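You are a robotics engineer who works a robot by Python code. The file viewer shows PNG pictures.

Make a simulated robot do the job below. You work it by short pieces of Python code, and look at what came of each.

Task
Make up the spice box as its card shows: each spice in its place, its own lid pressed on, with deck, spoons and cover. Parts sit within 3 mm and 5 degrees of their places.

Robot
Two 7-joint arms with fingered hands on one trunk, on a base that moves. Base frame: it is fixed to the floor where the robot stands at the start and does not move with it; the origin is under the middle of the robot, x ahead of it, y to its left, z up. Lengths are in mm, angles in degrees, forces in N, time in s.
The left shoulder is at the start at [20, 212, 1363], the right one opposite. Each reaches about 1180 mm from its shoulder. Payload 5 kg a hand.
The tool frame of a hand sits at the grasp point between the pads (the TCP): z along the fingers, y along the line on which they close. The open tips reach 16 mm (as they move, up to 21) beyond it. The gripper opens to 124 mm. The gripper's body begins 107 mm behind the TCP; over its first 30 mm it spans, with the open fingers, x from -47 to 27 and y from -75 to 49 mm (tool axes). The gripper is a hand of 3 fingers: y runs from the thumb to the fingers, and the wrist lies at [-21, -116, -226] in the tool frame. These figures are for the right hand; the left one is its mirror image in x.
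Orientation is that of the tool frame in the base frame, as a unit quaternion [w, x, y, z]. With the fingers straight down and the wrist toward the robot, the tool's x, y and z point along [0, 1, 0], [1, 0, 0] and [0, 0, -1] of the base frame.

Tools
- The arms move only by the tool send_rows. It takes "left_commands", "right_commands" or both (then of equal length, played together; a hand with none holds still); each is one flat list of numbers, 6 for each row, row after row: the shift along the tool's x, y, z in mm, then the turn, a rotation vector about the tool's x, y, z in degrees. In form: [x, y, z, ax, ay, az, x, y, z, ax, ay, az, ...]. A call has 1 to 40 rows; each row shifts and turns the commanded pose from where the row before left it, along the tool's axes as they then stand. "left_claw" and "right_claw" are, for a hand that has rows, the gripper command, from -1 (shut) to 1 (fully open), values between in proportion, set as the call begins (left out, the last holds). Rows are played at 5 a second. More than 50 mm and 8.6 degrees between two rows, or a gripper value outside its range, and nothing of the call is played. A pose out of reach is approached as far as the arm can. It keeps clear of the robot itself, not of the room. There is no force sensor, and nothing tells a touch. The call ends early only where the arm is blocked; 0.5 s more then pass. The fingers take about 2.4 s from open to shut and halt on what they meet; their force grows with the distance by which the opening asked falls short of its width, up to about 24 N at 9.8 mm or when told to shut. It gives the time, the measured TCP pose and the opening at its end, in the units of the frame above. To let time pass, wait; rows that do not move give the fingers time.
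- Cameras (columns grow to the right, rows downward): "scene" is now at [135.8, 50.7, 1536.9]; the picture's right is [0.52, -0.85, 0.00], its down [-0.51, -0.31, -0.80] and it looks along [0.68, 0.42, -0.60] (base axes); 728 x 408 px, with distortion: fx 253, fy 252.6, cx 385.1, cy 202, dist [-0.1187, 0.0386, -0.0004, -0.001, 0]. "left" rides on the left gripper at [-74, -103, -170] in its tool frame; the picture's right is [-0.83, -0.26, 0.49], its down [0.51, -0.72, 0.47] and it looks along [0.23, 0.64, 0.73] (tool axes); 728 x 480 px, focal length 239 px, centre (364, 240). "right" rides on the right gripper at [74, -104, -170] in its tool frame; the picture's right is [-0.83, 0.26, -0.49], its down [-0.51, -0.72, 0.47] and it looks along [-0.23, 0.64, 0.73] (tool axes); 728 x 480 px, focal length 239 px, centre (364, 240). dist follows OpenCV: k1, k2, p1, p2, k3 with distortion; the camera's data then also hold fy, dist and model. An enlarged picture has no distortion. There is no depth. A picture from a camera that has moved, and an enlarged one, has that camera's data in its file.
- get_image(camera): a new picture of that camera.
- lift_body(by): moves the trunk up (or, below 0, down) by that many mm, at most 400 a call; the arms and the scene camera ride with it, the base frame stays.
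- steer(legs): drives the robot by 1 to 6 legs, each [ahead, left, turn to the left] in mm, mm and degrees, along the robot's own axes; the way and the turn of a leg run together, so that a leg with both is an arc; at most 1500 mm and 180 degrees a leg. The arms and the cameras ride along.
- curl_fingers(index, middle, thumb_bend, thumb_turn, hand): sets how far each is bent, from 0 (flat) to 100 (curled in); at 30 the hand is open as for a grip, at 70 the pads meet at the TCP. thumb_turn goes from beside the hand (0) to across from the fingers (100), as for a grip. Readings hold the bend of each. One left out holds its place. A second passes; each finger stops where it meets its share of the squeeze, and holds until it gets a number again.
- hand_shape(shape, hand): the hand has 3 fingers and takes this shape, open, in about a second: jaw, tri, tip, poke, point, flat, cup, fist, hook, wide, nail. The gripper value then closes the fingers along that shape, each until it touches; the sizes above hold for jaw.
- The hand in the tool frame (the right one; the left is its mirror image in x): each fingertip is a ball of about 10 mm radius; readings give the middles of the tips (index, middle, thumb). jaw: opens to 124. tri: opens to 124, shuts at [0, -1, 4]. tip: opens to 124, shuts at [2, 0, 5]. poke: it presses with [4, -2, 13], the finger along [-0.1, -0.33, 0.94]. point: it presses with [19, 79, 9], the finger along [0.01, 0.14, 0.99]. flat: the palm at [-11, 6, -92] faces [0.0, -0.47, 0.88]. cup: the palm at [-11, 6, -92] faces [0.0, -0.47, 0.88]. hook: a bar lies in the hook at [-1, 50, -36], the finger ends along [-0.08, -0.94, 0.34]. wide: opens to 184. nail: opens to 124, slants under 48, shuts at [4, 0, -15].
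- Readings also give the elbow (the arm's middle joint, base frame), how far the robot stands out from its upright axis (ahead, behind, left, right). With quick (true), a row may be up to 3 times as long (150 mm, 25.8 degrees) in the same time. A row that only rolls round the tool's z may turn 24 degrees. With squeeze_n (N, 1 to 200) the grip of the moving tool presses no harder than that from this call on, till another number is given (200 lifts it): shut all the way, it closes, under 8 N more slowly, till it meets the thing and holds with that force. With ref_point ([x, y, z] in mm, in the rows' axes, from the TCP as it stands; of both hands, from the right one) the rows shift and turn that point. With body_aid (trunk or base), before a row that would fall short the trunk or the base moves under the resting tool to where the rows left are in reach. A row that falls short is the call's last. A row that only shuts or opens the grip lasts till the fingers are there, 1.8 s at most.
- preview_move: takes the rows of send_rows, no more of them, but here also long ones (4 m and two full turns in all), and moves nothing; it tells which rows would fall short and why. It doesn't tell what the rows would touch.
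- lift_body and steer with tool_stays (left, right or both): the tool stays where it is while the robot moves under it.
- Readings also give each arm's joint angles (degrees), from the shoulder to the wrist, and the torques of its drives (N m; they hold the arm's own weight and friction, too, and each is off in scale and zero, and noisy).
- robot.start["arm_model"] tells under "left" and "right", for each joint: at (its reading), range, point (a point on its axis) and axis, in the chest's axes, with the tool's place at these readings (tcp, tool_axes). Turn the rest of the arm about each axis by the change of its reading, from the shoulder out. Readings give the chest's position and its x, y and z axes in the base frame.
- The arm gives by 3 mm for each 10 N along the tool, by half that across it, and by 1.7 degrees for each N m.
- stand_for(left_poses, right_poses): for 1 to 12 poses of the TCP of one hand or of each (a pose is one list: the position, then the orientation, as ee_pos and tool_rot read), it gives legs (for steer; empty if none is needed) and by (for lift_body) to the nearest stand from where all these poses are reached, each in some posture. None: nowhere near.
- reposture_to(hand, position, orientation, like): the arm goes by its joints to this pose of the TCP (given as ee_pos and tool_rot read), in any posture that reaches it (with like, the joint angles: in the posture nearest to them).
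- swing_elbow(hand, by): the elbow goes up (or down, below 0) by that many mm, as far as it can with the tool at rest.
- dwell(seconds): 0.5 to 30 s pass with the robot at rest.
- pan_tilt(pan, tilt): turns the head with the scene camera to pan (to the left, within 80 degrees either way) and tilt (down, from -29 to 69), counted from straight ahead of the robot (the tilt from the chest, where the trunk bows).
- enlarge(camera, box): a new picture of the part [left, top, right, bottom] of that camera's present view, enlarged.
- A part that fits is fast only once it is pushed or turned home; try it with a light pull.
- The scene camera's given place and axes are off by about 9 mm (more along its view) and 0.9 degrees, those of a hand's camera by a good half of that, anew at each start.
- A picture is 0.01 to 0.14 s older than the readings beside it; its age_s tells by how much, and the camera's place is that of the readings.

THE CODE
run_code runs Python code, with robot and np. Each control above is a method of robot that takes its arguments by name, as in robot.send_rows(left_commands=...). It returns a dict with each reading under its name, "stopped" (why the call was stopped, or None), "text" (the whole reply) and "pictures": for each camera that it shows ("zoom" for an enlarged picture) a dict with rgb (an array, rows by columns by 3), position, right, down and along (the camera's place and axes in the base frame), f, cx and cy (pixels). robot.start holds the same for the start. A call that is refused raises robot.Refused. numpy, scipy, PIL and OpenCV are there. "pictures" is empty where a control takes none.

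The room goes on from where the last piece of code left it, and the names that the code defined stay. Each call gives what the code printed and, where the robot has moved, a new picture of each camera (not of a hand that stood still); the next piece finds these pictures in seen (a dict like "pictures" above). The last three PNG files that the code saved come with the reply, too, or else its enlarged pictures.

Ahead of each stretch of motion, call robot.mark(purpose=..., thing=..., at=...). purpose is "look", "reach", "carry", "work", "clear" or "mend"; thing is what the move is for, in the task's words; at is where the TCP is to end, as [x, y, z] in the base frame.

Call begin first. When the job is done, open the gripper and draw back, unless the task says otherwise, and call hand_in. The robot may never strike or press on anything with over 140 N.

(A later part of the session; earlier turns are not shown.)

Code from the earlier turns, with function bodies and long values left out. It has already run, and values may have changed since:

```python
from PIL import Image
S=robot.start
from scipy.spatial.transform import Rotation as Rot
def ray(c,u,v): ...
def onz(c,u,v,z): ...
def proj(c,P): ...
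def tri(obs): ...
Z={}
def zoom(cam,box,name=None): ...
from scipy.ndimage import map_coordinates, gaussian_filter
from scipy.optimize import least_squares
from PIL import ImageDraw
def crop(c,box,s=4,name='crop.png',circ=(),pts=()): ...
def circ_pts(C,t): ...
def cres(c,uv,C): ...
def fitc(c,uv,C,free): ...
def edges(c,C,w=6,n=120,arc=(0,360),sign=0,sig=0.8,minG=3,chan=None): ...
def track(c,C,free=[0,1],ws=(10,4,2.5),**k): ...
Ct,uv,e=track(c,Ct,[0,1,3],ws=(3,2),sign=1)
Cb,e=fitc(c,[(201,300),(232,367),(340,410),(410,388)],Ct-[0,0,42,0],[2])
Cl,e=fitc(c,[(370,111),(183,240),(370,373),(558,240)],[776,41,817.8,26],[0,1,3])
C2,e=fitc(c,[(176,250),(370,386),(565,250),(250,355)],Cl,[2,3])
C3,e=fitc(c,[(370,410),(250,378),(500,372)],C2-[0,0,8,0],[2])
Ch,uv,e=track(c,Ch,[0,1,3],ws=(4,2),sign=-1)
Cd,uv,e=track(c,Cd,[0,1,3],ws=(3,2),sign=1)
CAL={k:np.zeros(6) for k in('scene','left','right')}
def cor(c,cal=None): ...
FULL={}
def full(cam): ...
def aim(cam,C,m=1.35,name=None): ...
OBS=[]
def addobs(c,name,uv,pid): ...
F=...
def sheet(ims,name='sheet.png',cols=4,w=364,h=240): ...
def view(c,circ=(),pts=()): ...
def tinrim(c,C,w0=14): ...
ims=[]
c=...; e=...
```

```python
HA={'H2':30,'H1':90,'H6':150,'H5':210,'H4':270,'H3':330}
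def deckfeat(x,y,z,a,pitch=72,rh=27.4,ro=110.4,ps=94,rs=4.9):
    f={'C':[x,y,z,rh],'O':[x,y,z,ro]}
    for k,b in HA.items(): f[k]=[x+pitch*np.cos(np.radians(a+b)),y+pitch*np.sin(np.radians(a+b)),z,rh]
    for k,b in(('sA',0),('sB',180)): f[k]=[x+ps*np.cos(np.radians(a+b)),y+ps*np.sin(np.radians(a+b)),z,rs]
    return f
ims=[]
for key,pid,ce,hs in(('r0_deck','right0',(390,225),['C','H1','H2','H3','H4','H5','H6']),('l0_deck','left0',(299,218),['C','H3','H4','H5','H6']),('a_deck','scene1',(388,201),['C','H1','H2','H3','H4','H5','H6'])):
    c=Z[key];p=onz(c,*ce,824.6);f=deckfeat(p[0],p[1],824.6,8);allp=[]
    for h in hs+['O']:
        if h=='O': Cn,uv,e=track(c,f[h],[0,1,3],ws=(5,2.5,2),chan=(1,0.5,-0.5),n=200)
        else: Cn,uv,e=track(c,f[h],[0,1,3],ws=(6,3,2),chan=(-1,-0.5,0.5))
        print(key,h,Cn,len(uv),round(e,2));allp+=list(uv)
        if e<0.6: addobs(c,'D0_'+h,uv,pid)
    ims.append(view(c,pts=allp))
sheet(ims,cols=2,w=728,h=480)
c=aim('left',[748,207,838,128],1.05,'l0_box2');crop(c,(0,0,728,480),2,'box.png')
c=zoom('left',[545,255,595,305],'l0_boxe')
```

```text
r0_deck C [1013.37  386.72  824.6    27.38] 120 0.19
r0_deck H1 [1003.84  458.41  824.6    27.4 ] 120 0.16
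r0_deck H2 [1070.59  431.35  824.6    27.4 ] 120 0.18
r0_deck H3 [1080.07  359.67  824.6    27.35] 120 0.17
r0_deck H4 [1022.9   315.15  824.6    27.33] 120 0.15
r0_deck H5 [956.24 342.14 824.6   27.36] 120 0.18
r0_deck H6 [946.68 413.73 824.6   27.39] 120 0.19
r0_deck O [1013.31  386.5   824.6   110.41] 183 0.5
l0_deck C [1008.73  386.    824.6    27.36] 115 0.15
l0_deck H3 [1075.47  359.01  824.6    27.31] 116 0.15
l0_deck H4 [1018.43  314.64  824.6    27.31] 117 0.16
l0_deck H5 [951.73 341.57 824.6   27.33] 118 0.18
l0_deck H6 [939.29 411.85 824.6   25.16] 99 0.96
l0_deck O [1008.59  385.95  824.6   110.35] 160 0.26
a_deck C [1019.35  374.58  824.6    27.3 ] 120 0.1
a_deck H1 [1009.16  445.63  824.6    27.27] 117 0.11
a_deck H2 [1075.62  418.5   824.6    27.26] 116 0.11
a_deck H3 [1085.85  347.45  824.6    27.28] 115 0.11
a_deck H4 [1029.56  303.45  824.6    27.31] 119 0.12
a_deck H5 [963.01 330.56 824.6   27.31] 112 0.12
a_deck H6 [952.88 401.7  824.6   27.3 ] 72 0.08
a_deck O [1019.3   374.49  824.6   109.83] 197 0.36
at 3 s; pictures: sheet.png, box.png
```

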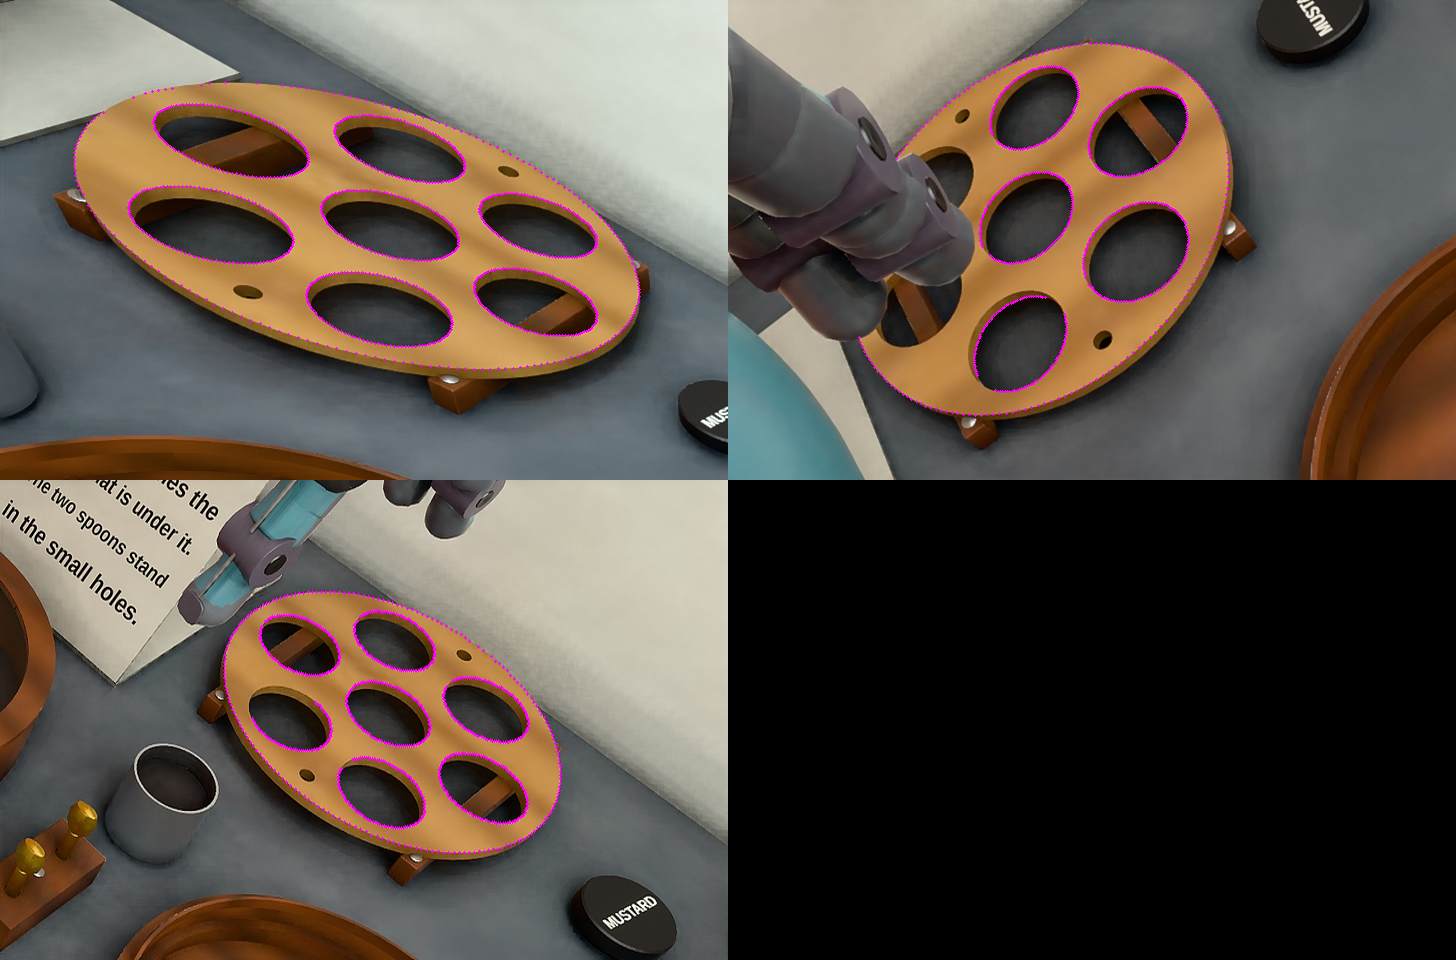

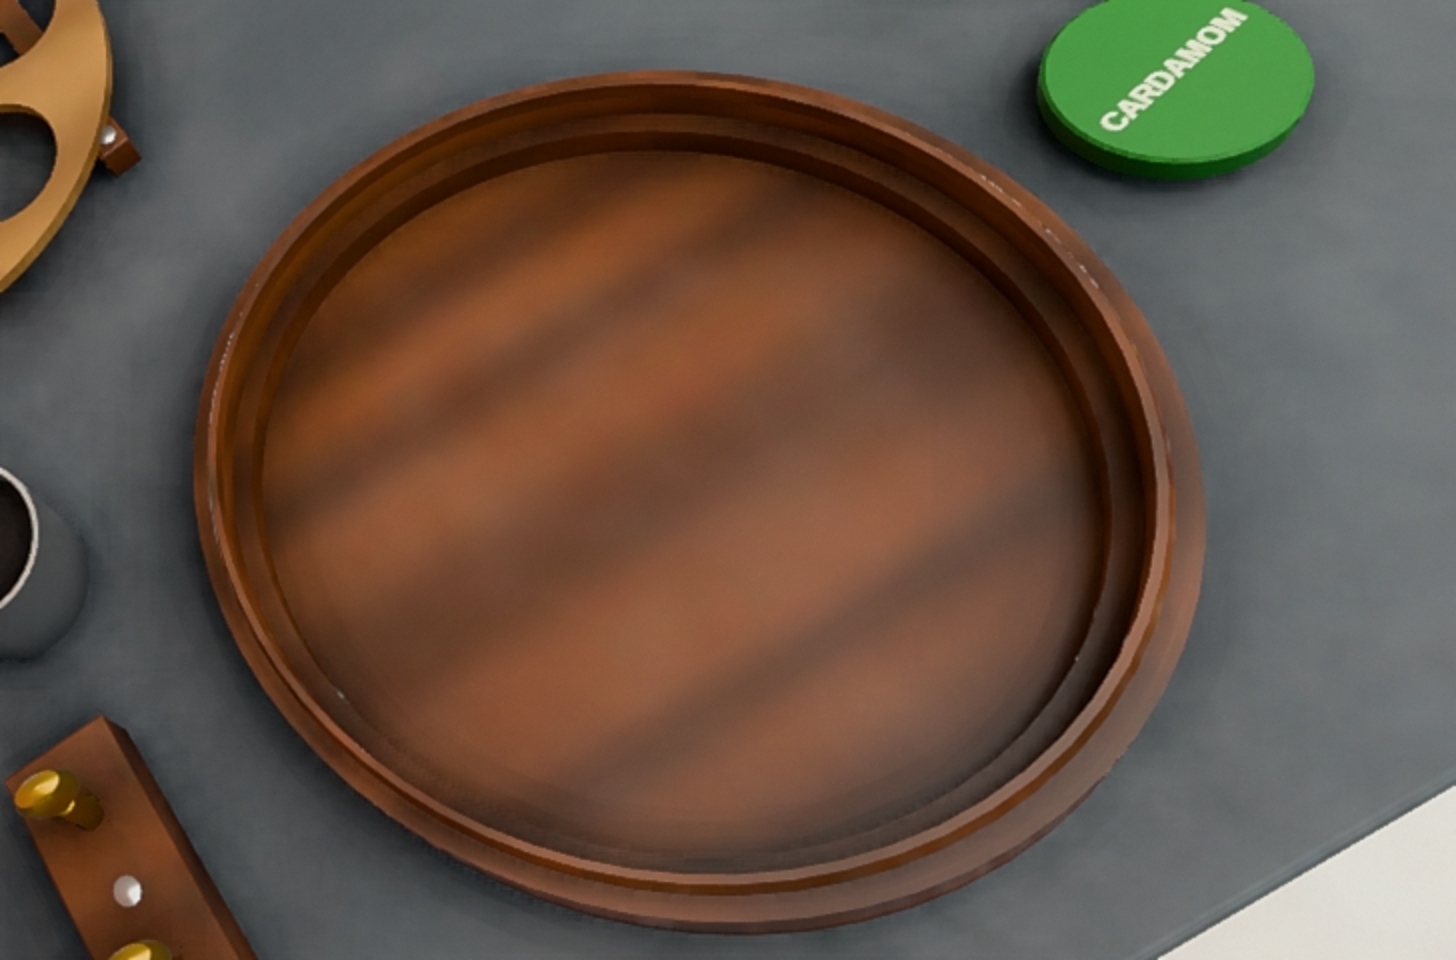

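```python
def Rz(a): return Rot.from_euler('z',a,degrees=True).as_matrix()
R0=np.array([[0,1,0],[1,0,0],[0,0,-1.]])
def Rtool(yaw,pitch=0,roll=0):
    "fingers down, tool y along base heading yaw; pitch>0 leans the fingers forward (wrist goes back/down)"
    return Rz(yaw)@Rot.from_euler('y',-pitch,degrees=True).as_matrix()@Rot.from_euler('x',roll,degrees=True).as_matrix()@R0
def quat(R): q=Rot.from_matrix(R).as_quat();return [q[3],q[0],q[1],q[2]]
def mat(q): return Rot.from_quat([q[1],q[2],q[3],q[0]]).as_matrix()
def room(p): return Rz(-8)@np.array(p,float)
def base(p): return Rz(8)@np.array(p,float)
poses=[[1010,386,825,*quat(Rtool(-22))],[1129,39,845,*quat(Rtool(-50))],[1095,-63,845,*quat(Rtool(-50))],[745,205,840,*quat(Rtool(-22))],[600,785,845,*quat(Rtool(30))],[738,-133,820,*quat(Rtool(-50))]]
print(robot.stand_for(left_poses=[[float(x) for x in p] for p in poses])['text'])
print(robot.preview_move(left_commands=[-150,0,50,0,0,0])['text'])
robot.mark(purpose='look',thing='floor before the table',at=[690,337,1100])
state=robot.pan_tilt(pan=5,tilt=62)
sc4=full('scene')
```

```text
legs: [[300.0, -75.0, 0.0]]
by: -100.0
every row is in reach
left fingertips at the last pose, as now bent (base frame): [[761.0, 178.0, 1047.0], [761.0, 203.0, 1046.0], [618.0, 187.0, 1049.0]]
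at 5 s; pictures: scene
```

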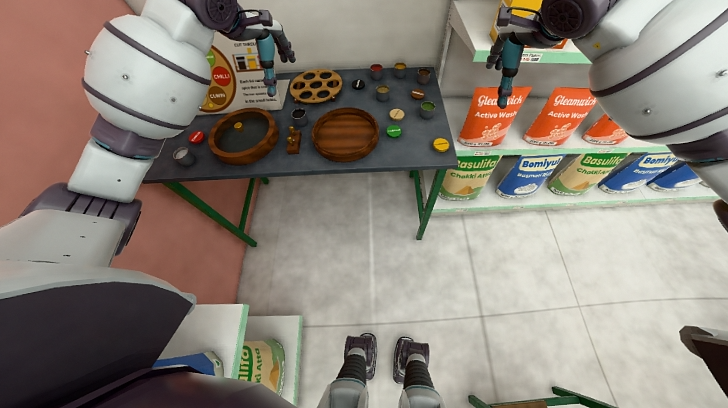

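```python
AM=S['arm_model']
def fk(side,q,chest=None):
    m=AM[side];R=np.eye(3);t=np.zeros(3);pts=[]
    for i in range(7):
        p=np.array(m['point'][i]);a=np.array(m['axis'][i]);a=a/np.linalg.norm(a)
        pts.append(R@p+t)
        Ri=Rot.from_rotvec(a*np.radians(q[i]-m['at'][i])).as_matrix()
        t=t+R@(p-Ri@p);R=R@Ri
    P=R@np.array(m['tcp'])+t;Rt=R@np.array(m['tool_axes']).T;pts=np.array(pts)
    if chest is not None:
        cp,cR=chest;P=cR@P+cp;Rt=cR@Rt;pts=pts@cR.T+cp
    return P,Rt,pts
def chest_of(s): return np.array(s['chest position']),np.array(s['chest axes']).T
def ik(side,P,R,chest,q0,ez=None):
    rg=np.array(AM[side]['range'])
    def f(q):
        p,r,pts=fk(side,q,chest)
        e=[*(p-P),*(300*Rot.from_matrix(r@R.T).as_rotvec()),*(0.01*(q-q0))]
        if ez is not None: e.append(0.05*(pts[3][2]-ez))
        return e
    s=least_squares(f,np.clip(q0,rg[:,0]+4,rg[:,1]-4),bounds=(rg[:,0]+3,rg[:,1]-3))
    return s.x,np.linalg.norm(s.fun[:6]),fk(side,s.x,chest)[2]
cp0,cR0=chest_of(S)
def chest_at(x,y,h,dz=0): return np.array([x,y,cp0[2]+dz]),Rz(h)@cR0
tg={'deck':([1010,386,830],-22),'turm':([1129,39,850],-40),'cumin':([1095,-63,850],-45),'chilli':([1107,139,850],-40),'box':([745,205,850],-22),'boxnear':([690,160,860],-52),'boxnear0':([690,230,860],8),'salt':([600,785,845],20),'Lturm':([738,-133,820],-52),'Lsalt':([730,800,820],8)}
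for st in[(300,0,0),(330,20,0),(330,20,-10)]:
    print(st);ch=chest_at(*st)
    for n,(p,y) in tg.items():
        q,e,pts=ik('left',np.array(p),Rtool(y),ch,np.array(S['left_joint angles']))
        print(' ',n,q.round(),round(e,1),'elbow room',room(pts[3]).round(),'d',np.linalg.norm(pts[5]-pts[1]).round())
print([room(onz(sc4,*p,0)).round() for p in[(367,333),(405,337),(418,239),(256,245),(553,388)]],[room(onz(sc4,*p,807)).round() for p in[(457,167),(436,68),(150,182)]])
```

```text
(300, 0, 0)
  deck [ 33.  45. -23.  89.  53. -57.  -8.] 0.0 elbow room [ 548.  469. 1052.] d 707.0
  turm [ 54.  17. -40.  71.  45. -62. -12.] 0.0 elbow room [ 697.  231. 1043.] d 793.0
  cumin [ 54.  11. -44.  72.  42. -62.  -9.] 0.0 elbow room [ 696.  186. 1035.] d 785.0
  chilli [ 50.  25. -35.  76.  50. -63. -17.] 0.0 elbow room [ 671.  303. 1037.] d 768.0
  box [  8.  54. -29. 132.  25. -62.  31.] 0.0 elbow room [ 416.  533. 1063.] d 438.0
  boxnear [ 15.  60. -38. 134.  43. -54.   4.] 0.0 elbow room [ 447.  558. 1106.] d 424.0
  boxnear0 [ -1.  50. -26. 141.   4. -80.  60.] 0.4 elbow room [ 358.  522. 1042.] d 376.0
  salt [-15.  30.  55. 100.  52. -69. -20.] 0.0 elbow room [225. 446. 993.] d 647.0
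  Lturm [ 32.  22. -59. 118.  21. -71.  15.] 0.0 elbow room [545. 288. 944.] d 539.0
  Lsalt [ -4.  41.  39.  84.  58. -63. -28.] 0.0 elbow room [ 328.  504. 1023.] d 734.0
(330, 20, 0)
  deck [ 29.  47. -24.  95.  51. -56.  -3.] 0.0 elbow room [ 560.  500. 1054.] d 676.0
  turm [ 52.  18. -42.  76.  42. -63.  -7.] 0.0 elbow room [ 717.  256. 1031.] d 768.0
  cumin [ 53.  12. -46.  77.  39. -63.  -5.] 0.0 elbow room [ 718.  207. 1024.] d 763.0
  chilli [ 48.  26. -37.  82.  48. -63. -12.] 0.0 elbow room [ 689.  330. 1028.] d 740.0
  box [  6.  53. -30. 136.  21. -64.  34.] 0.0 elbow room [ 436.  547. 1059.] d 414.0
  boxnear [ 13.  59. -40. 138.  38. -55.   9.] 0.0 elbow room [ 471.  571. 1099.] d 400.0
  boxnear0 [ 44.  66. -83. 141.   3. -80.  93.] 20.3 elbow room [ 565.  580. 1173.] d 376.0
  salt [-18.  26.  57. 104.  52. -69. -21.] 0.0 elbow room [229. 442. 989.] d 623.0
  Lturm [ 31.  20. -62. 119.  17. -73.  18.] 0.0 elbow room [567. 292. 936.] d 529.0
  Lsalt [ -8.  38.  42.  89.  57. -65. -28.] 0.0 elbow room [ 329.  503. 1011.] d 706.0
(330, 20, -10)
  deck [ 13.  56. -11. 100.  53. -51.   3.] 0.0 elbow room [ 577.  530. 1092.] d 648.0
  turm [ 47.  28. -36.  84.  43. -62.  -2.] 0.0 elbow room [ 740.  283. 1030.] d 733.0
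  cumin [ 48.  22. -41.  85.  39. -64.   1.] 0.0 elbow room [ 744.  230. 1020.] d 729.0
  chilli [ 41.  37. -31.  89.  49. -62.  -7.] 0.0 elbow room [ 709.  359. 1036.] d 707.0
  box [-13.  53. -12. 139.  18. -62.  36.] 0.0 elbow room [ 445.  553. 1077.] d 390.0
  boxnear [  9.  73. -42. 141.  26. -45.  29.] 1.1 elbow room [ 571.  591. 1197.] d 376.0
  boxnear0 [ 48.  73. -93. 141.  -1. -78. 106.] 41.8 elbow room [ 650.  562. 1221.] d 376.0
  salt [  89.  126. -127.  104.   47.   -7.   44.] 0.0 elbow room [ 293.  632. 1398.] d 622.0
  Lturm [ 27.  26. -56. 123.  15. -73.  23.] 0.0 elbow room [606. 302. 944.] d 504.0
  Lsalt [-15.  31.  59.  91.  57. -68. -32.] 0.0 elbow room [347. 475. 999.] d 699.0
[array([122.,  86.,   0.]), array([  91., -117.,    0.]), array([ 645., -245.,    0.]), array([652., 780.,   0.]), array([-214., -861.,   -0.])] [array([ 611., -281.,  807.]), array([1167., -298.,  807.]), array([613., 792., 807.])]
at 5 s; pictures: none, as the robot has not moved
```

```python
for n,C in F.items():
    c=aim('scene',C,2.2);Cn,uv,e=tinrim(cor(c),C,w0=24);print(n,Cn,len(uv),round(e,2))
    if e<0.6: addobs(c,n,uv,'scene2')
p=onz(sc4,183,153,850);c=aim('scene',[p[0],p[1],850,26.4],2);Cn,uv,e=tinrim(cor(c),[p[0],p[1],850,26.4]);print('salt',Cn,e)
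c=aim('scene',[1010,386,825,112],1.2,'s2_deck')
c=aim('scene',[748,207,838,128],1.1,'s2_box')
c=zoom('scene',[185,30,295,120],'s2_card')
c=aim('right',[748,207,838,128],1.05,'r0_box')
```

```text
T_chilli [1108.23  129.05  850.3    26.42] 115 0.25
T_turm [1130.25   28.67  850.     26.47] 107 0.19
T_cumin [1097.06  -73.17  850.     26.48] 118 0.19
T_cor [967.9   88.65 850.5   26.48] 120 0.22
T_card [887.59 -88.86 849.3   26.56] 119 0.22
T_must [808.56 386.99 850.    26.54] 120 0.23
salt [598.98 768.   850.    26.6 ] 0.26305016740844467
at 5 s; pictures: 050_zoom.png, 051_zoom.png, 052_zoom.png
```

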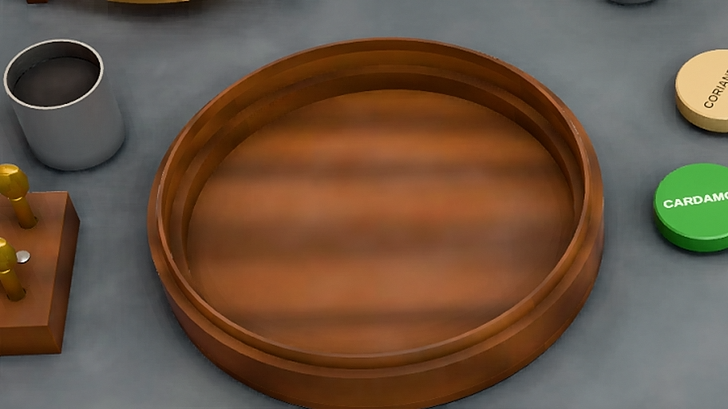

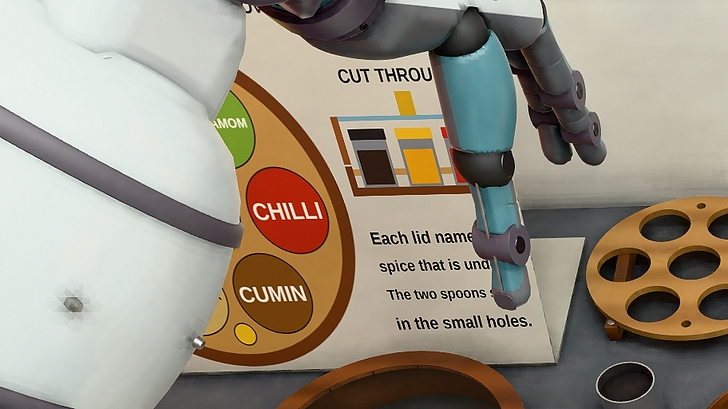

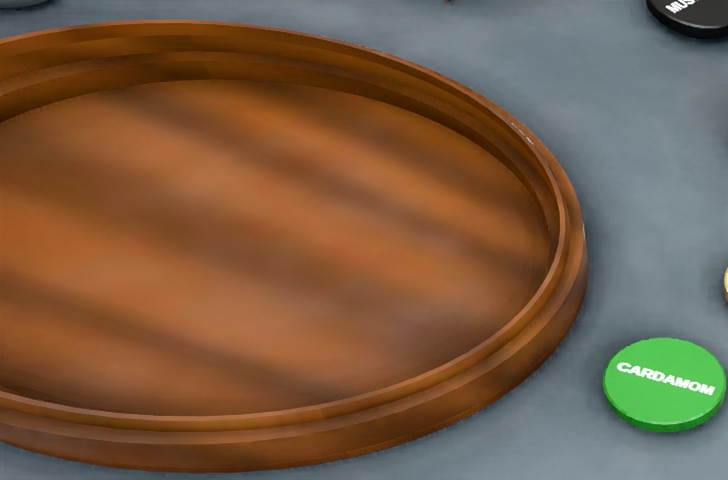

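```python
c=Z['l0_box2']
Ci,e=fitc(c,np.array([(660,84),(218,480),(760,874),(1156,500)])/2,[748,207,838,112],[0,1,3]);print(Ci,e)
res={}
for key,pid in(('l0_box2','left0'),('r0_box','right0'),('s2_box','scene2')):
    c=Z[key]
    C0=Ci.copy()
    if key=='r0_box': C0,e=fitc(c,[(170,24),(559,220),(190,416),(450,362),(0,394)],Ci,[0,1,3])
    if key=='s2_box': C0,e=fitc(c,[(390,42),(161,215),(350,353),(586,195)],Ci,[0,1,3])
    Cn,uv,e=track(c,C0,[0,1,3],ws=(2.5,2,1.5),sign=-1,n=200,minG=2);print(key,C0,Cn,len(uv),e);res[key]=(Cn,uv)
    Co,uv2,e=track(c,Cn+[0,0,0,3],[0,1,3],ws=(2,1.5),sign=1,n=200,minG=2);print('  outer',Co,len(uv2),e)
    crop(c,(0,0,728,c['rgb'].shape[0]),2,key+'.png',pts=list(uv)+list(uv2))
```

```text
[746.3  213.36 838.   111.01] 0.29694971114150653
l0_box2 [746.3  213.36 838.   111.01] [746.88 213.36 838.   111.19] 200 0.23500132433277324
  outer [746.95 213.33 838.   113.44] 151 0.3607690491561755
r0_box [750.2  215.14 838.   111.36] [750.93 215.51 838.   111.42] 137 0.292000936061335
  outer [750.89 215.36 838.   113.48] 93 0.32290113879597915
s2_box [752.9  204.07 838.   111.26] [753.31 204.58 838.   111.02] 194 0.2265864942947474
  outer [753.5  204.62 838.   113.2 ] 123 0.21750964973440917
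at 5 s; pictures: l0_box2.png, r0_box.png, s2_box.png
```

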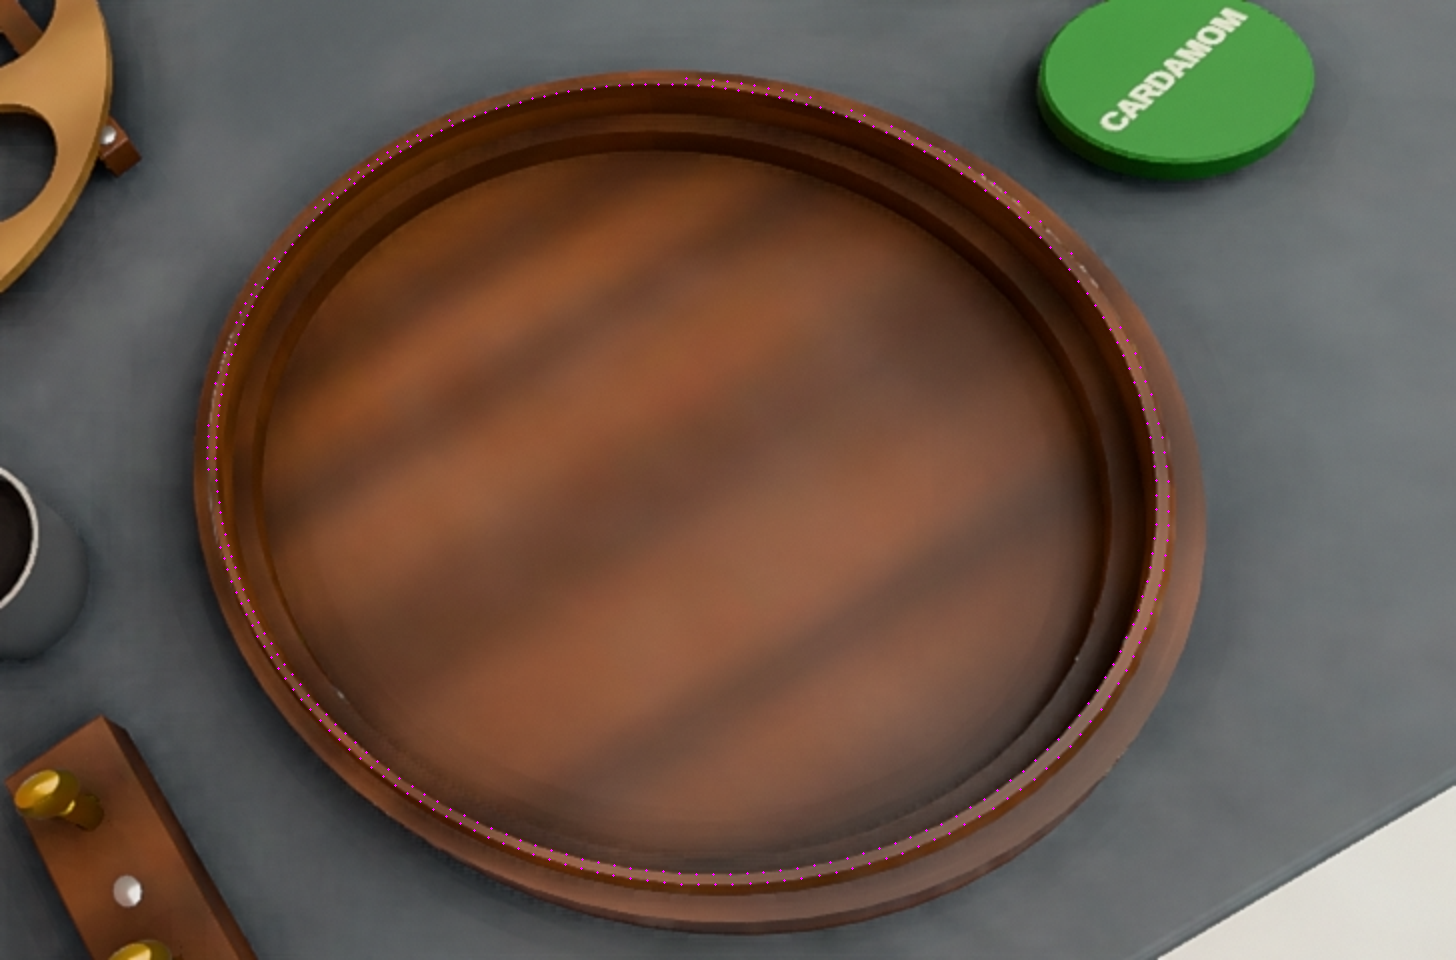

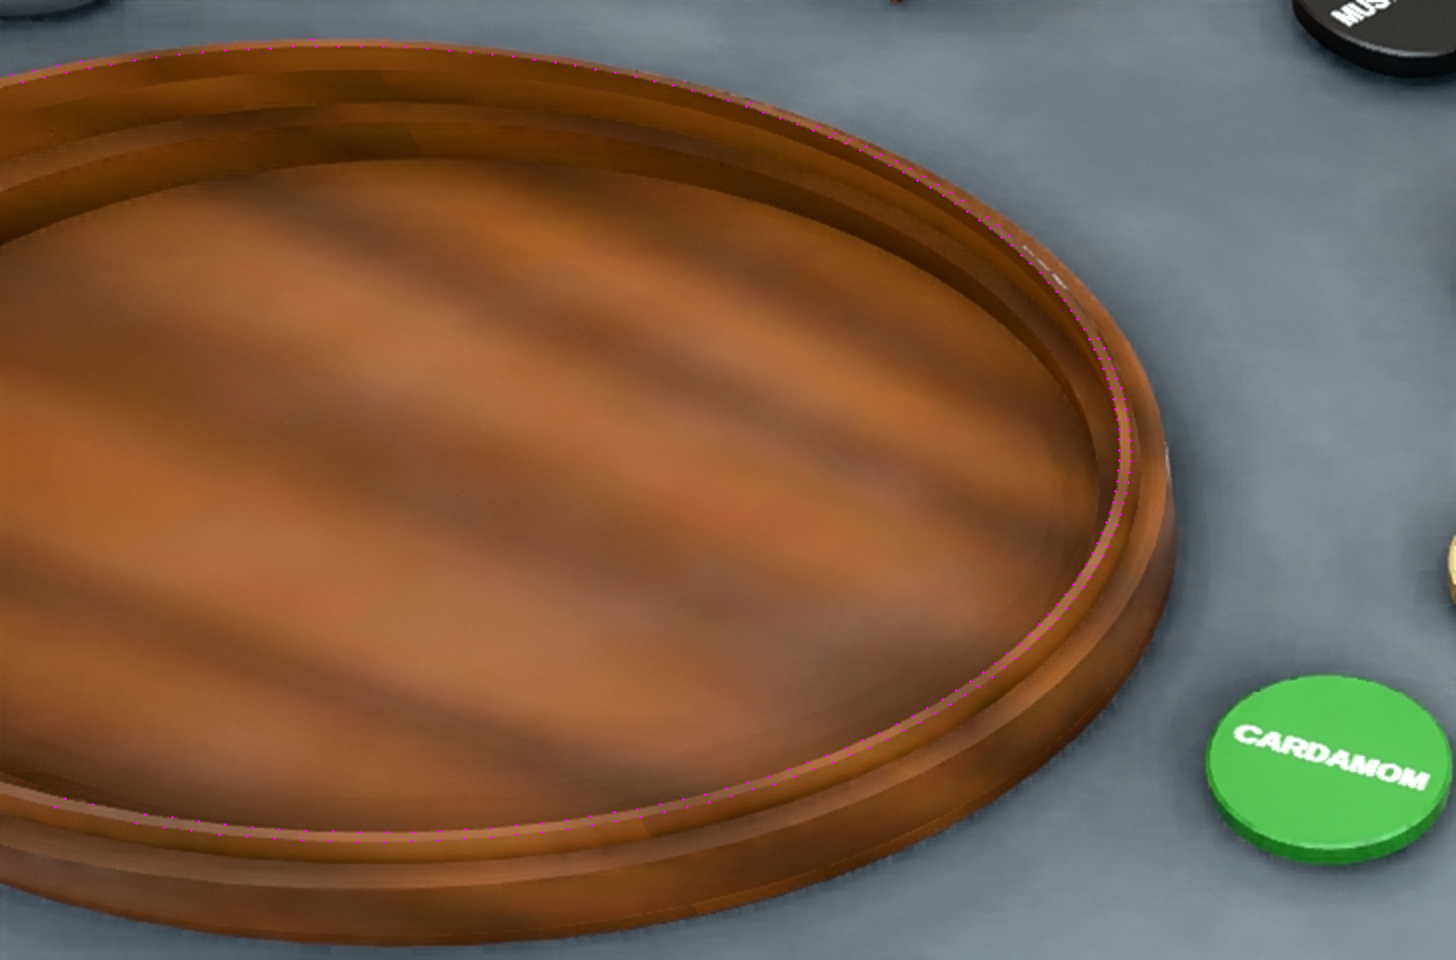

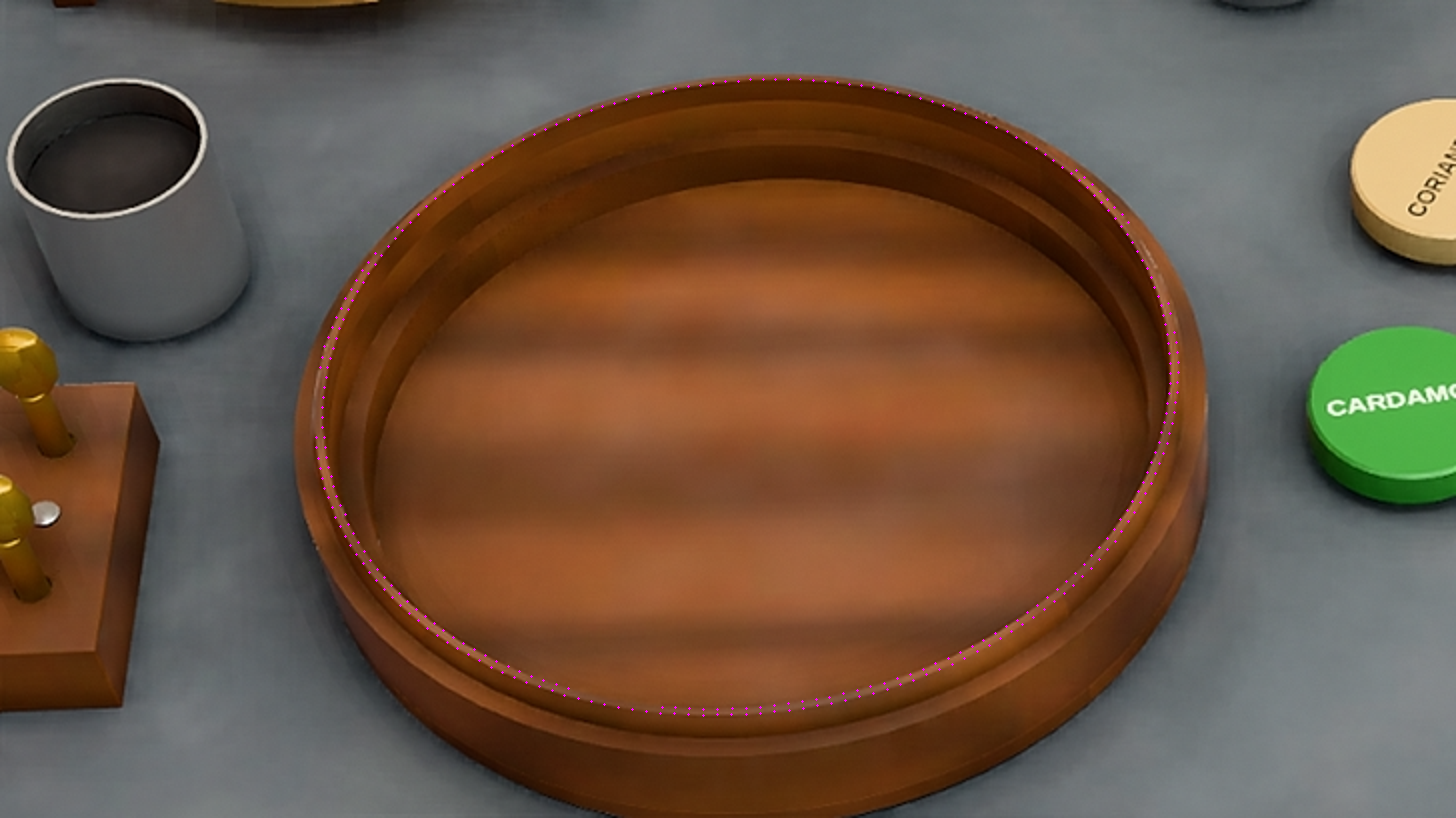

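```python
for key,pid in(('l0_box2','left0'),('r0_box','right0'),('s2_box','scene2')): addobs(Z[key],'B_i',res[key][1],pid)
c=Z['s2_deck'];f=deckfeat(1011,376,824.6,8)
for h in ['C','H1','H2','H3','H4','H5','H6']:
    Cn,uv,e=track(c,f[h],[0,1,3],ws=(9,4,2),chan=(-1,-0.5,0.5));print(h,Cn,len(uv),round(e,2))
    if e<0.4: addobs(c,'D0_'+h,uv,'scene2')
PAR={'zT':850.,'rT':26.4,'D0x':1010.,'D0y':386.,'D0z':824.6,'D0a':8.,'pitch':72.,'rh':27.4,'ro':110.3,'Bx':748.,'By':214.,'Bz':838.,'Bri':111.2}
for n,C in F.items(): PAR[n+'x'],PAR[n+'y']=float(C[0]),float(C[1])
def feat(n,P):
    if n.startswith('T_'): return [P[n+'x'],P[n+'y'],P['zT'],P['rT']]
    if n.startswith('U_'): return [P[n+'x'],P[n+'y'],P['zU'],P['rT']]
    if n[0]=='D': k=n[:2];return deckfeat(P[k+'x'],P[k+'y'],P[k+'z'],P[k+'a'],P['pitch'],P['rh'],P['ro'])[n[3:]]
    if n=='B_i': return [P['Bx'],P['By'],P['Bz'],P['Bri']]
PN={}
PRI={'scene':[5,5,8,.6,.6,.6],'left':[3,3,4,.35,.35,.35],'right':[3,3,4,.35,.35,.35]}
EXTRA=[]
def corp(c,cal,pn):
    return cor(c,{c['cam']:cal[c['cam']]+pn})
def BA(sp=0.4,sr=0.05,verbose=True):
    from scipy.sparse import lil_matrix
    keys=list(PAR);pids=sorted({o[3] for o in OBS});cams=list(CAL)
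    for p in pids: PN.setdefault(p,np.zeros(6))
    ob=[(c,n,uv[np.linspace(0,len(uv)-1,min(len(uv),20)).astype(int)],p) for c,n,uv,p in OBS]
    x0=np.concatenate([[PAR[k] for k in keys]]+[CAL[k] for k in cams]+[PN[p] for p in pids]);nk=len(keys)
    def un(x): return dict(zip(keys,x[:nk])),{k:x[nk+6*i:nk+6*i+6] for i,k in enumerate(cams)},{p:x[nk+18+6*i:nk+24+6*i] for i,p in enumerate(pids)}
    def one(o,P,cal,pn): return cres(corp(o[0],cal,pn[o[3]]),o[2],feat(o[1],P))/0.4
    def pri(P,cal,pn): return np.concatenate([cal[k]/PRI[k] for k in cams]+[pn[p]/np.array([sp]*3+[sr]*3) for p in pids]+[[g(P,cal) for g in EXTRA]]+[[(P[k]-PAR[k])/300 for k in keys]])
    x=x0.copy()
    for it in range(5):
        U=un(x);H=np.zeros((len(x),)*2);g=np.zeros(len(x));tot=[]
        for o in ob:
            r=one(o,*U);f0=np.array(feat(o[1],U[0]))
            idx=[i for i,k in enumerate(keys) if np.any(np.array(feat(o[1],{**U[0],k:U[0][k]+1}))!=f0)]
            ci=nk+6*cams.index(o[0]['cam']);pi=nk+18+6*pids.index(o[3]);J=[]
            for i in idx+list(range(ci,ci+6)):
                y=x.copy();y[i]+=1e-3;J.append((one(o,*un(y))-r)/1e-3)
            J=np.array(J+J[-6:]).T;ii=idx+list(range(ci,ci+6))+list(range(pi,pi+6))
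            w=1/np.sqrt(1+(r/2)**2) if it>0 else np.ones_like(r)
            H[np.ix_(ii,ii)]+=J.T@(J*w[:,None]);g[ii]+=J.T@(r*w);tot.append(np.sqrt(np.mean(r**2))*0.4)
        r=pri(*U);J=np.array([(pri(*un(x+1e-3*e))-r)/1e-3 for e in np.eye(len(x))]).T
        H+=J.T@J;g+=J.T@r;dx=-np.linalg.solve(H,g);x+=dx
        if np.abs(dx).max()<0.01: break
    P,cal,pn=un(x);PAR.update({k:float(v) for k,v in P.items()});CAL.update(cal);PN.update(pn)
    sd=un(np.sqrt(np.diag(np.linalg.inv(H))))
    if verbose:
        print(' '.join(f'{k}={PAR[k]:.2f}({sd[0][k]:.1f})' for k in keys))
        for k in cams: print(k,CAL[k],sd[1][k])
        for p in pids: print(' ',p,PN[p],'rms',np.round(np.mean([t for t,o in zip(tot,ob) if o[3]==p]),2))
        print('worst',[(o[3],o[1],round(t,2)) for t,o in sorted(zip(tot,ob),key=lambda a:-a[0])[:4]])
BA()
ch=chest_at(270,10,0)
for P,y,pt in(([600,-330,930],30,0),([600,-330,930],40,10),([590,-340,950],45,20)):
    q,e,pts=ik('right',np.array(P),Rtool(y,pt),ch,np.array(S['right_joint angles']));R=Rtool(y,pt)
    cam=dict(position=P+R@[74,-104,-170],right=R@[-.83,.26,-.49],down=R@[-.51,-.72,.47],along=R@[-.23,.64,.73],f=239,cx=364,cy=240)
    print(q.round(),round(e,1),pts[3].round(),pts[5].round(),proj(cam,[[748,214,850],[748,330,850],[630,214,850],[1000,0,850]]).round().tolist())
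```

```text
C [1011.4   374.55  824.6    27.28] 119 0.13
H1 [1001.58  445.64  824.6    27.26] 118 0.12
H2 [1067.68  418.39  824.6    27.25] 120 0.12
H3 [1077.48  347.34  824.6    27.25] 120 0.12
H4 [1021.21  303.47  824.6    27.27] 120 0.13
H5 [955.07 330.66 824.6   27.29] 120 0.13
H6 [945.26 401.78 824.6   27.29] 120 0.11
zT=854.48(3.6) rT=26.29(0.1) D0x=1003.75(4.4) D0y=380.33(3.0) D0z=830.00(3.7) D0a=8.08(0.2) pitch=70.98(0.3) rh=26.98(0.1) ro=108.63(0.5) Bx=745.60(3.1) By=210.16(2.1) Bz=845.29(3.6) Bri=109.31(0.5) T_chillix=1101.85(4.7) T_chilliy=137.88(2.9) T_turmx=1123.56(4.8) T_turmy=38.54(2.9) T_cuminx=1090.63(4.6) T_cuminy=-62.41(2.8) T_corx=962.18(4.1) T_cory=97.34(2.5) T_cardx=881.26(3.7) T_cardy=-78.47(2.3) T_mustx=802.29(3.5) T_musty=391.49(2.6)
scene [-5.31  2.98  6.15  0.29 -0.13 -0.18] [0.75 1.38 2.07 0.04 0.09 0.14]
left [ 1.13 -2.18  0.87  0.01  0.22 -0.19] [1.88 1.88 2.93 0.09 0.09 0.12]
right [-0.93 -1.79 -2.23 -0.09  0.06 -0.34] [1.84 1.79 2.64 0.09 0.09 0.12]
  left0 [ 0.02 -0.04  0.01  0.    0.   -0.  ] rms 0.24
  right0 [-0.02 -0.03 -0.02 -0.    0.   -0.01] rms 0.23
  scene1 [-0.03 -0.02 -0.07 -0.01  0.02 -0.01] rms 0.12
  scene2 [-0.    0.04  0.08  0.01 -0.03  0.01] rms 0.25
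worst [('scene2', 'T_must', np.float64(0.37)), ('right0', 'T_cor', np.float64(0.37)), ('scene2', 'T_chilli', np.float64(0.37)), ('scene2', 'B_i', np.float64(0.36))]
[  21.  102.  -57.  141. -161.   23. -123.] 8.7 [ 298. -676. 1433.] [ 517. -414. 1151.] [[220.0, 12.0], [188.0, -30.0], [136.0, -9.0], [376.0, 102.0]]
[  56.  102.  -93.  139. -161.    9. -138.] 0.0 [ 241. -677. 1410.] [ 496. -445. 1132.] [[263.0, 76.0], [244.0, 48.0], [202.0, 55.0], [384.0, 154.0]]
[  60.  107.  -99.  136. -149.   -9. -156.] 0.0 [ 209. -670. 1427.] [ 474. -487. 1122.] [[270.0, 128.0], [255.0, 106.0], [220.0, 109.0], [375.0, 194.0]]
at 5 s; pictures: none, as the robot has not moved
```

```python
print('thing right rear',[onz(sc4,680,330,z).round() for z in(700,800,900)])
def meas(side,s=None):
    s=s or state;return np.array(s[side+'_ee_pos'],float),mat(s[side+'_tool_rot'])
CMD={k:meas(k) for k in('left','right')}
def plan(side,way,v=45,w=7.5,rnd=40,acc=18,vend=None):
    "rows along rounded corners through way=[(P,R),...], eased at both ends"
    Ps=[CMD[side][0]]+[np.array(p,float) for p,_ in way];Rs=[CMD[side][1]]
    for _,r in way: Rs.append(Rs[-1] if r is None else r)
    L=[max(np.linalg.norm(b-a),np.degrees(Rot.from_matrix(rb@ra.T).magnitude())*v/w,1e-6) for a,b,ra,rb in zip(Ps,Ps[1:],Rs,Rs[1:])]
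    cs=np.r_[0,np.cumsum(L)];rv=np.array([Rot.from_matrix(r@Rs[0].T).as_rotvec() for r in Rs]);X=np.hstack([np.array(Ps),rv])
    def lin(s): return np.array([np.interp(s,cs,X[:,k]) for k in range(6)])
    def at(s):
        for i in range(1,len(cs)-1):
            r=min(rnd,L[i-1]/2,L[i]/2)
            if abs(s-cs[i])<r:
                u=(s-cs[i]+r)/(2*r);return (1-u)**2*lin(cs[i]-r)+2*u*(1-u)*X[i]+u*u*lin(cs[i]+r)
        return lin(s)
    n=1
    while True:
        st=np.array([min(v,acc*(i+1),(vend or acc)*(n-i)) for i in range(n)],float)
        if st.sum()>=cs[-1]-1e-9: break
        n+=1
    ss=np.cumsum(st)*cs[-1]/st.sum();P,R=CMD[side];rows=[]
    for s in ss:
        x=at(s);Pn=x[:3];Rn=Rot.from_rotvec(x[3:]).as_matrix()@Rs[0]
        rows.append([*(R.T@(Pn-P)),*np.degrees(Rot.from_matrix(R.T@Rn).as_rotvec())]);P,R=Pn,Rn
    return rows,(P,R)
def ypr(R):
    e=Rot.from_matrix(R@R0.T).as_euler('ZYX',degrees=True);return np.array([e[0],-e[1],e[2]])
def report(side):
    P,R=meas(side)
    print(f"t={state['time_s']} stopped={state['stopped']} {side} P={P} ypr={ypr(R)} meas-cmd={P-CMD[side][0]} w={state[side+'_gripper_width']} elbow(room)={room(state[side+'_elbow']).round()} q={state[side+'_joint angles']}")
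    print('  tips',state[side+'_fingertips'],'chest',state['chest position'])
def go(side,way,claw=None,hold=0,squeeze=None,rep=True,**k):
    global state
    rows,end=plan(side,way,**k) if way else ([],CMD[side])
    rows+=[[0]*6]*hold
    a={side+'_commands':[float(x) for r in rows for x in r]}
    if claw is not None: a[side+'_claw']=float(claw)
    if squeeze is not None: a['squeeze_n']=squeeze
    state=robot.send_rows(**a);CMD[side]=end
    for cam,c in state['pictures'].items(): c['cam']=cam;FULL[cam]=c
    if state['stopped']: print(state['text'])
    if rep: report(side)
    return state
def prev(side,way,**k):
    rows,_=plan(side,way,**k);print(len(rows),robot.preview_move(**{side+'_commands':[float(x) for r in rows for x in r]})['text'])
way=[([520,-330,1000],Rtool(22,10)),([375,-350,900],Rtool(45,20))]
prev('right',way)
```

```text
thing right rear [array([ 185., -886.,  700.]), array([ 177., -774.,  800.]), array([ 169., -663.,  900.])]
11 every row is in reach
right fingertips at the last pose, as now bent (base frame): [[416.0, -295.0, 920.0], [434.0, -312.0, 919.0], [326.0, -397.0, 873.0]]
at 5 s; pictures: scene
```

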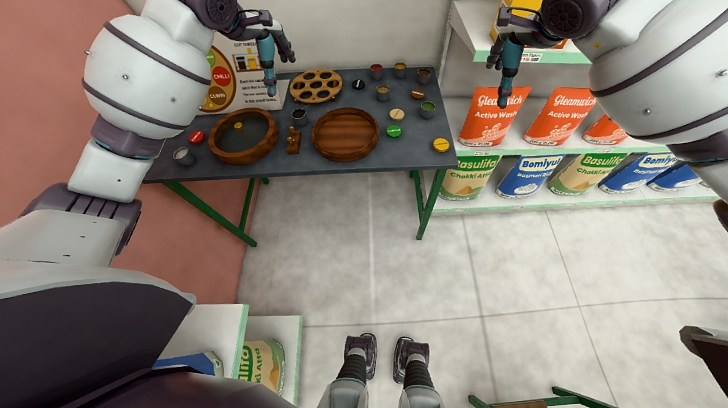

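```python
way=[([635,-340,905],Rtool(45,20))]
prev('right',way)
robot.mark(purpose='clear',thing='right hand away from the shelves',at=[635,-340,905])
go('right',way)
```

```text
9 every row is in reach
right fingertips at the last pose, as now bent (base frame): [[676.0, -285.0, 925.0], [694.0, -302.0, 925.0], [587.0, -387.0, 878.0]]
t=8.9 stopped=None right P=[ 631.9 -340.8  904.6] ypr=[45.39 19.98 -0.15] meas-cmd=[-3.1 -0.8 -0.4] w=123.8 elbow(room)=[ 146. -659. 1386.] q=[115.4, 65.3, -147.0, 102.2, -131.2, -13.6, -148.9]
  tips [[9.2, 70.4, 4.4], [-16.8, 72.1, 5.2], [0.4, -72.7, 2.5]] chest [-0.1, 0.1, 1365.5]
at 9 s; pictures: scene, right
```

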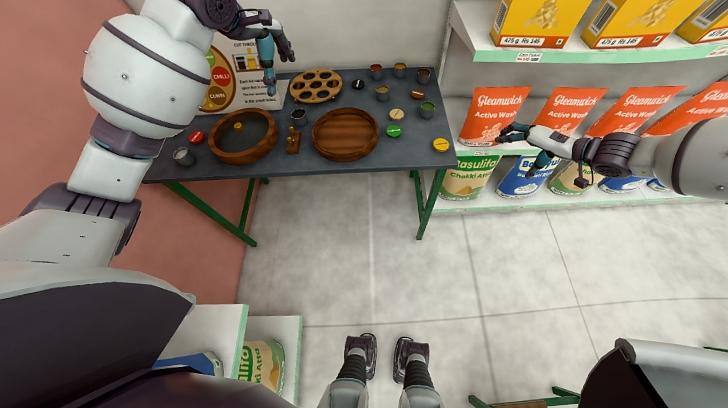

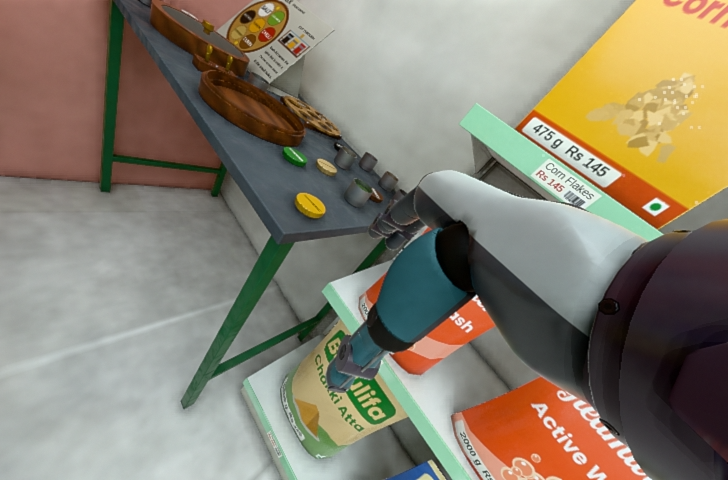

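```python
zoom('right',[215,0,335,85],'r1_card');zoom('right',[180,20,260,85],'r1_sp');zoom('right',[275,130,355,200],'r1_lids')
```

```text
at 9 s; pictures: 058_zoom.png, 059_zoom.png, 060_zoom.png
```

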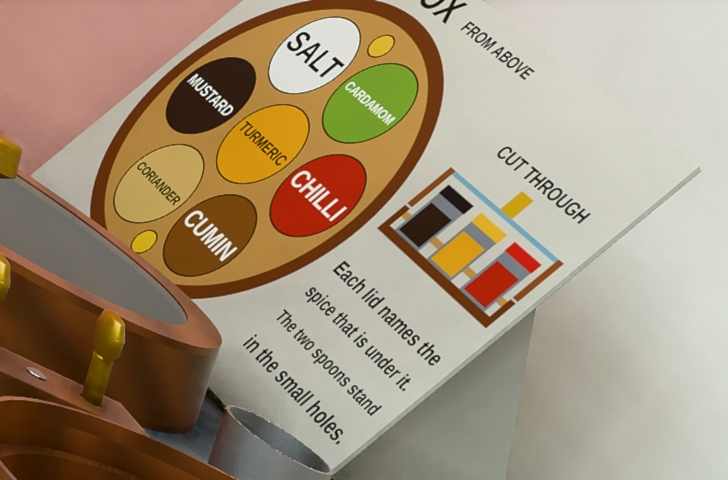

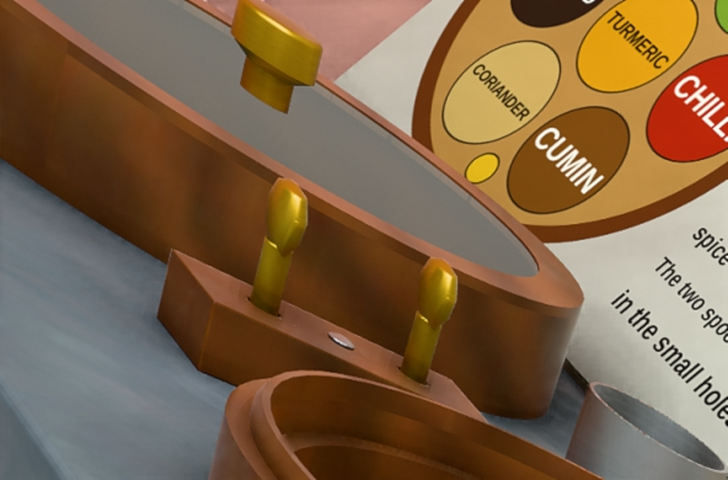

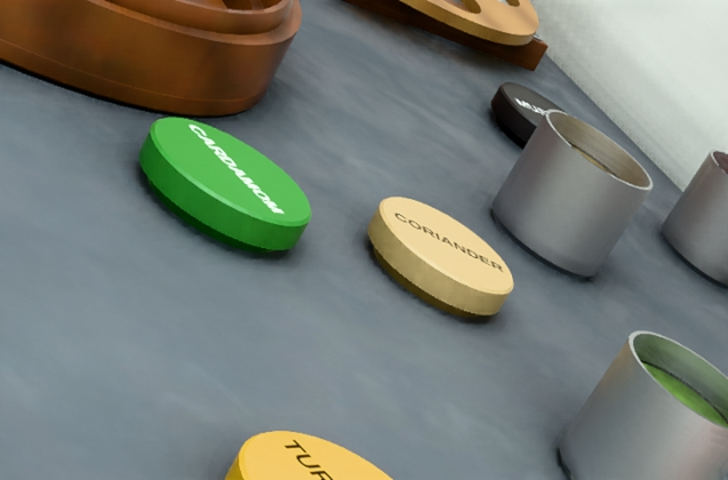

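```python
def FT(n): return np.array(feat(n,PAR))
def obs_tins(cam,pid,names,m=1.6,w0=5,show=True,maxe=0.6):
    ims=[]
    for n in names:
        C=FT(n);q=proj(cor(FULL[cam]),C[:3])[0];H,W=FULL[cam]['rgb'].shape[:2]
        if not(8<q[0]<W-8 and 8<q[1]<H-8): print(n,'out');continue
        c=aim(cam,C,m);Cn,uv,e=tinrim(cor(c),C,w0=w0);ok=e<maxe and len(uv)>60 and abs(Cn[3]-C[3])<0.6
        print(cam,n,Cn-C,len(uv),round(e,2),ok)
        if ok: addobs(c,n,uv,pid)
        ims.append(view(cor(c),pts=uv))
    if show and ims: sheet(ims,cam+'_tins.png')
def obs_deck(cam,pid,D,hs=('C','H1','H2','H3','H4','H5','H6'),add=True):
    C=FT(D+'_O');c=aim(cam,C,1.0,'last_deck');allp=[]
    for h in hs:
        C=FT(D+'_'+h);Cn,uv,e=track(cor(c),C,[0,1,3],ws=(6,3,2),chan=(-1,-0.5,0.5));ok=e<0.4 and len(uv)>50 and abs(Cn[3]-C[3])<0.5
        print(cam,h,Cn-C,len(uv),round(e,2),ok)
        if ok:
            allp+=list(uv)
            if add: addobs(c,D+'_'+h,uv,pid)
    view(cor(c),pts=allp).save(cam+'_deck.png')
def obs_box(cam,pid,add=True):
    C=FT('B_i');c=aim(cam,C,1.08,'last_box');Cn,uv,e=track(cor(c),C,[0,1,3],ws=(3,2,1.5),sign=-1,n=200,minG=2);ok=e<0.45 and len(uv)>80
    print(cam,'box',Cn-C,len(uv),round(e,2),ok)
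    if ok and add: addobs(c,'B_i',uv,pid)
    view(cor(c),pts=uv).save(cam+'_box.png')
TN=['T_chilli','T_turm','T_cumin','T_cor','T_card','T_must']
obs_tins('right','right1',TN[:5],maxe=0.9,w0=8)
obs_box('right','right1')
c=zoom('right',[288,185,333,225],'r1_Lturm');view(c).save('lid.png')
```

```text
right T_chilli [-9. -9.  0.  0.] 0 99 False
right T_turm [-9. -9.  0.  0.] 0 99 False
right T_cumin [-9. -9.  0.  0.] 0 99 False
right T_cor [-9. -9.  0.  0.] 0 99 False
right T_card [-9. -9.  0.  0.] 0 99 False
right box [0. 0. 0. 0.] 0 99 False
at 9 s; pictures: right_tins.png, right_box.png, lid.png
```

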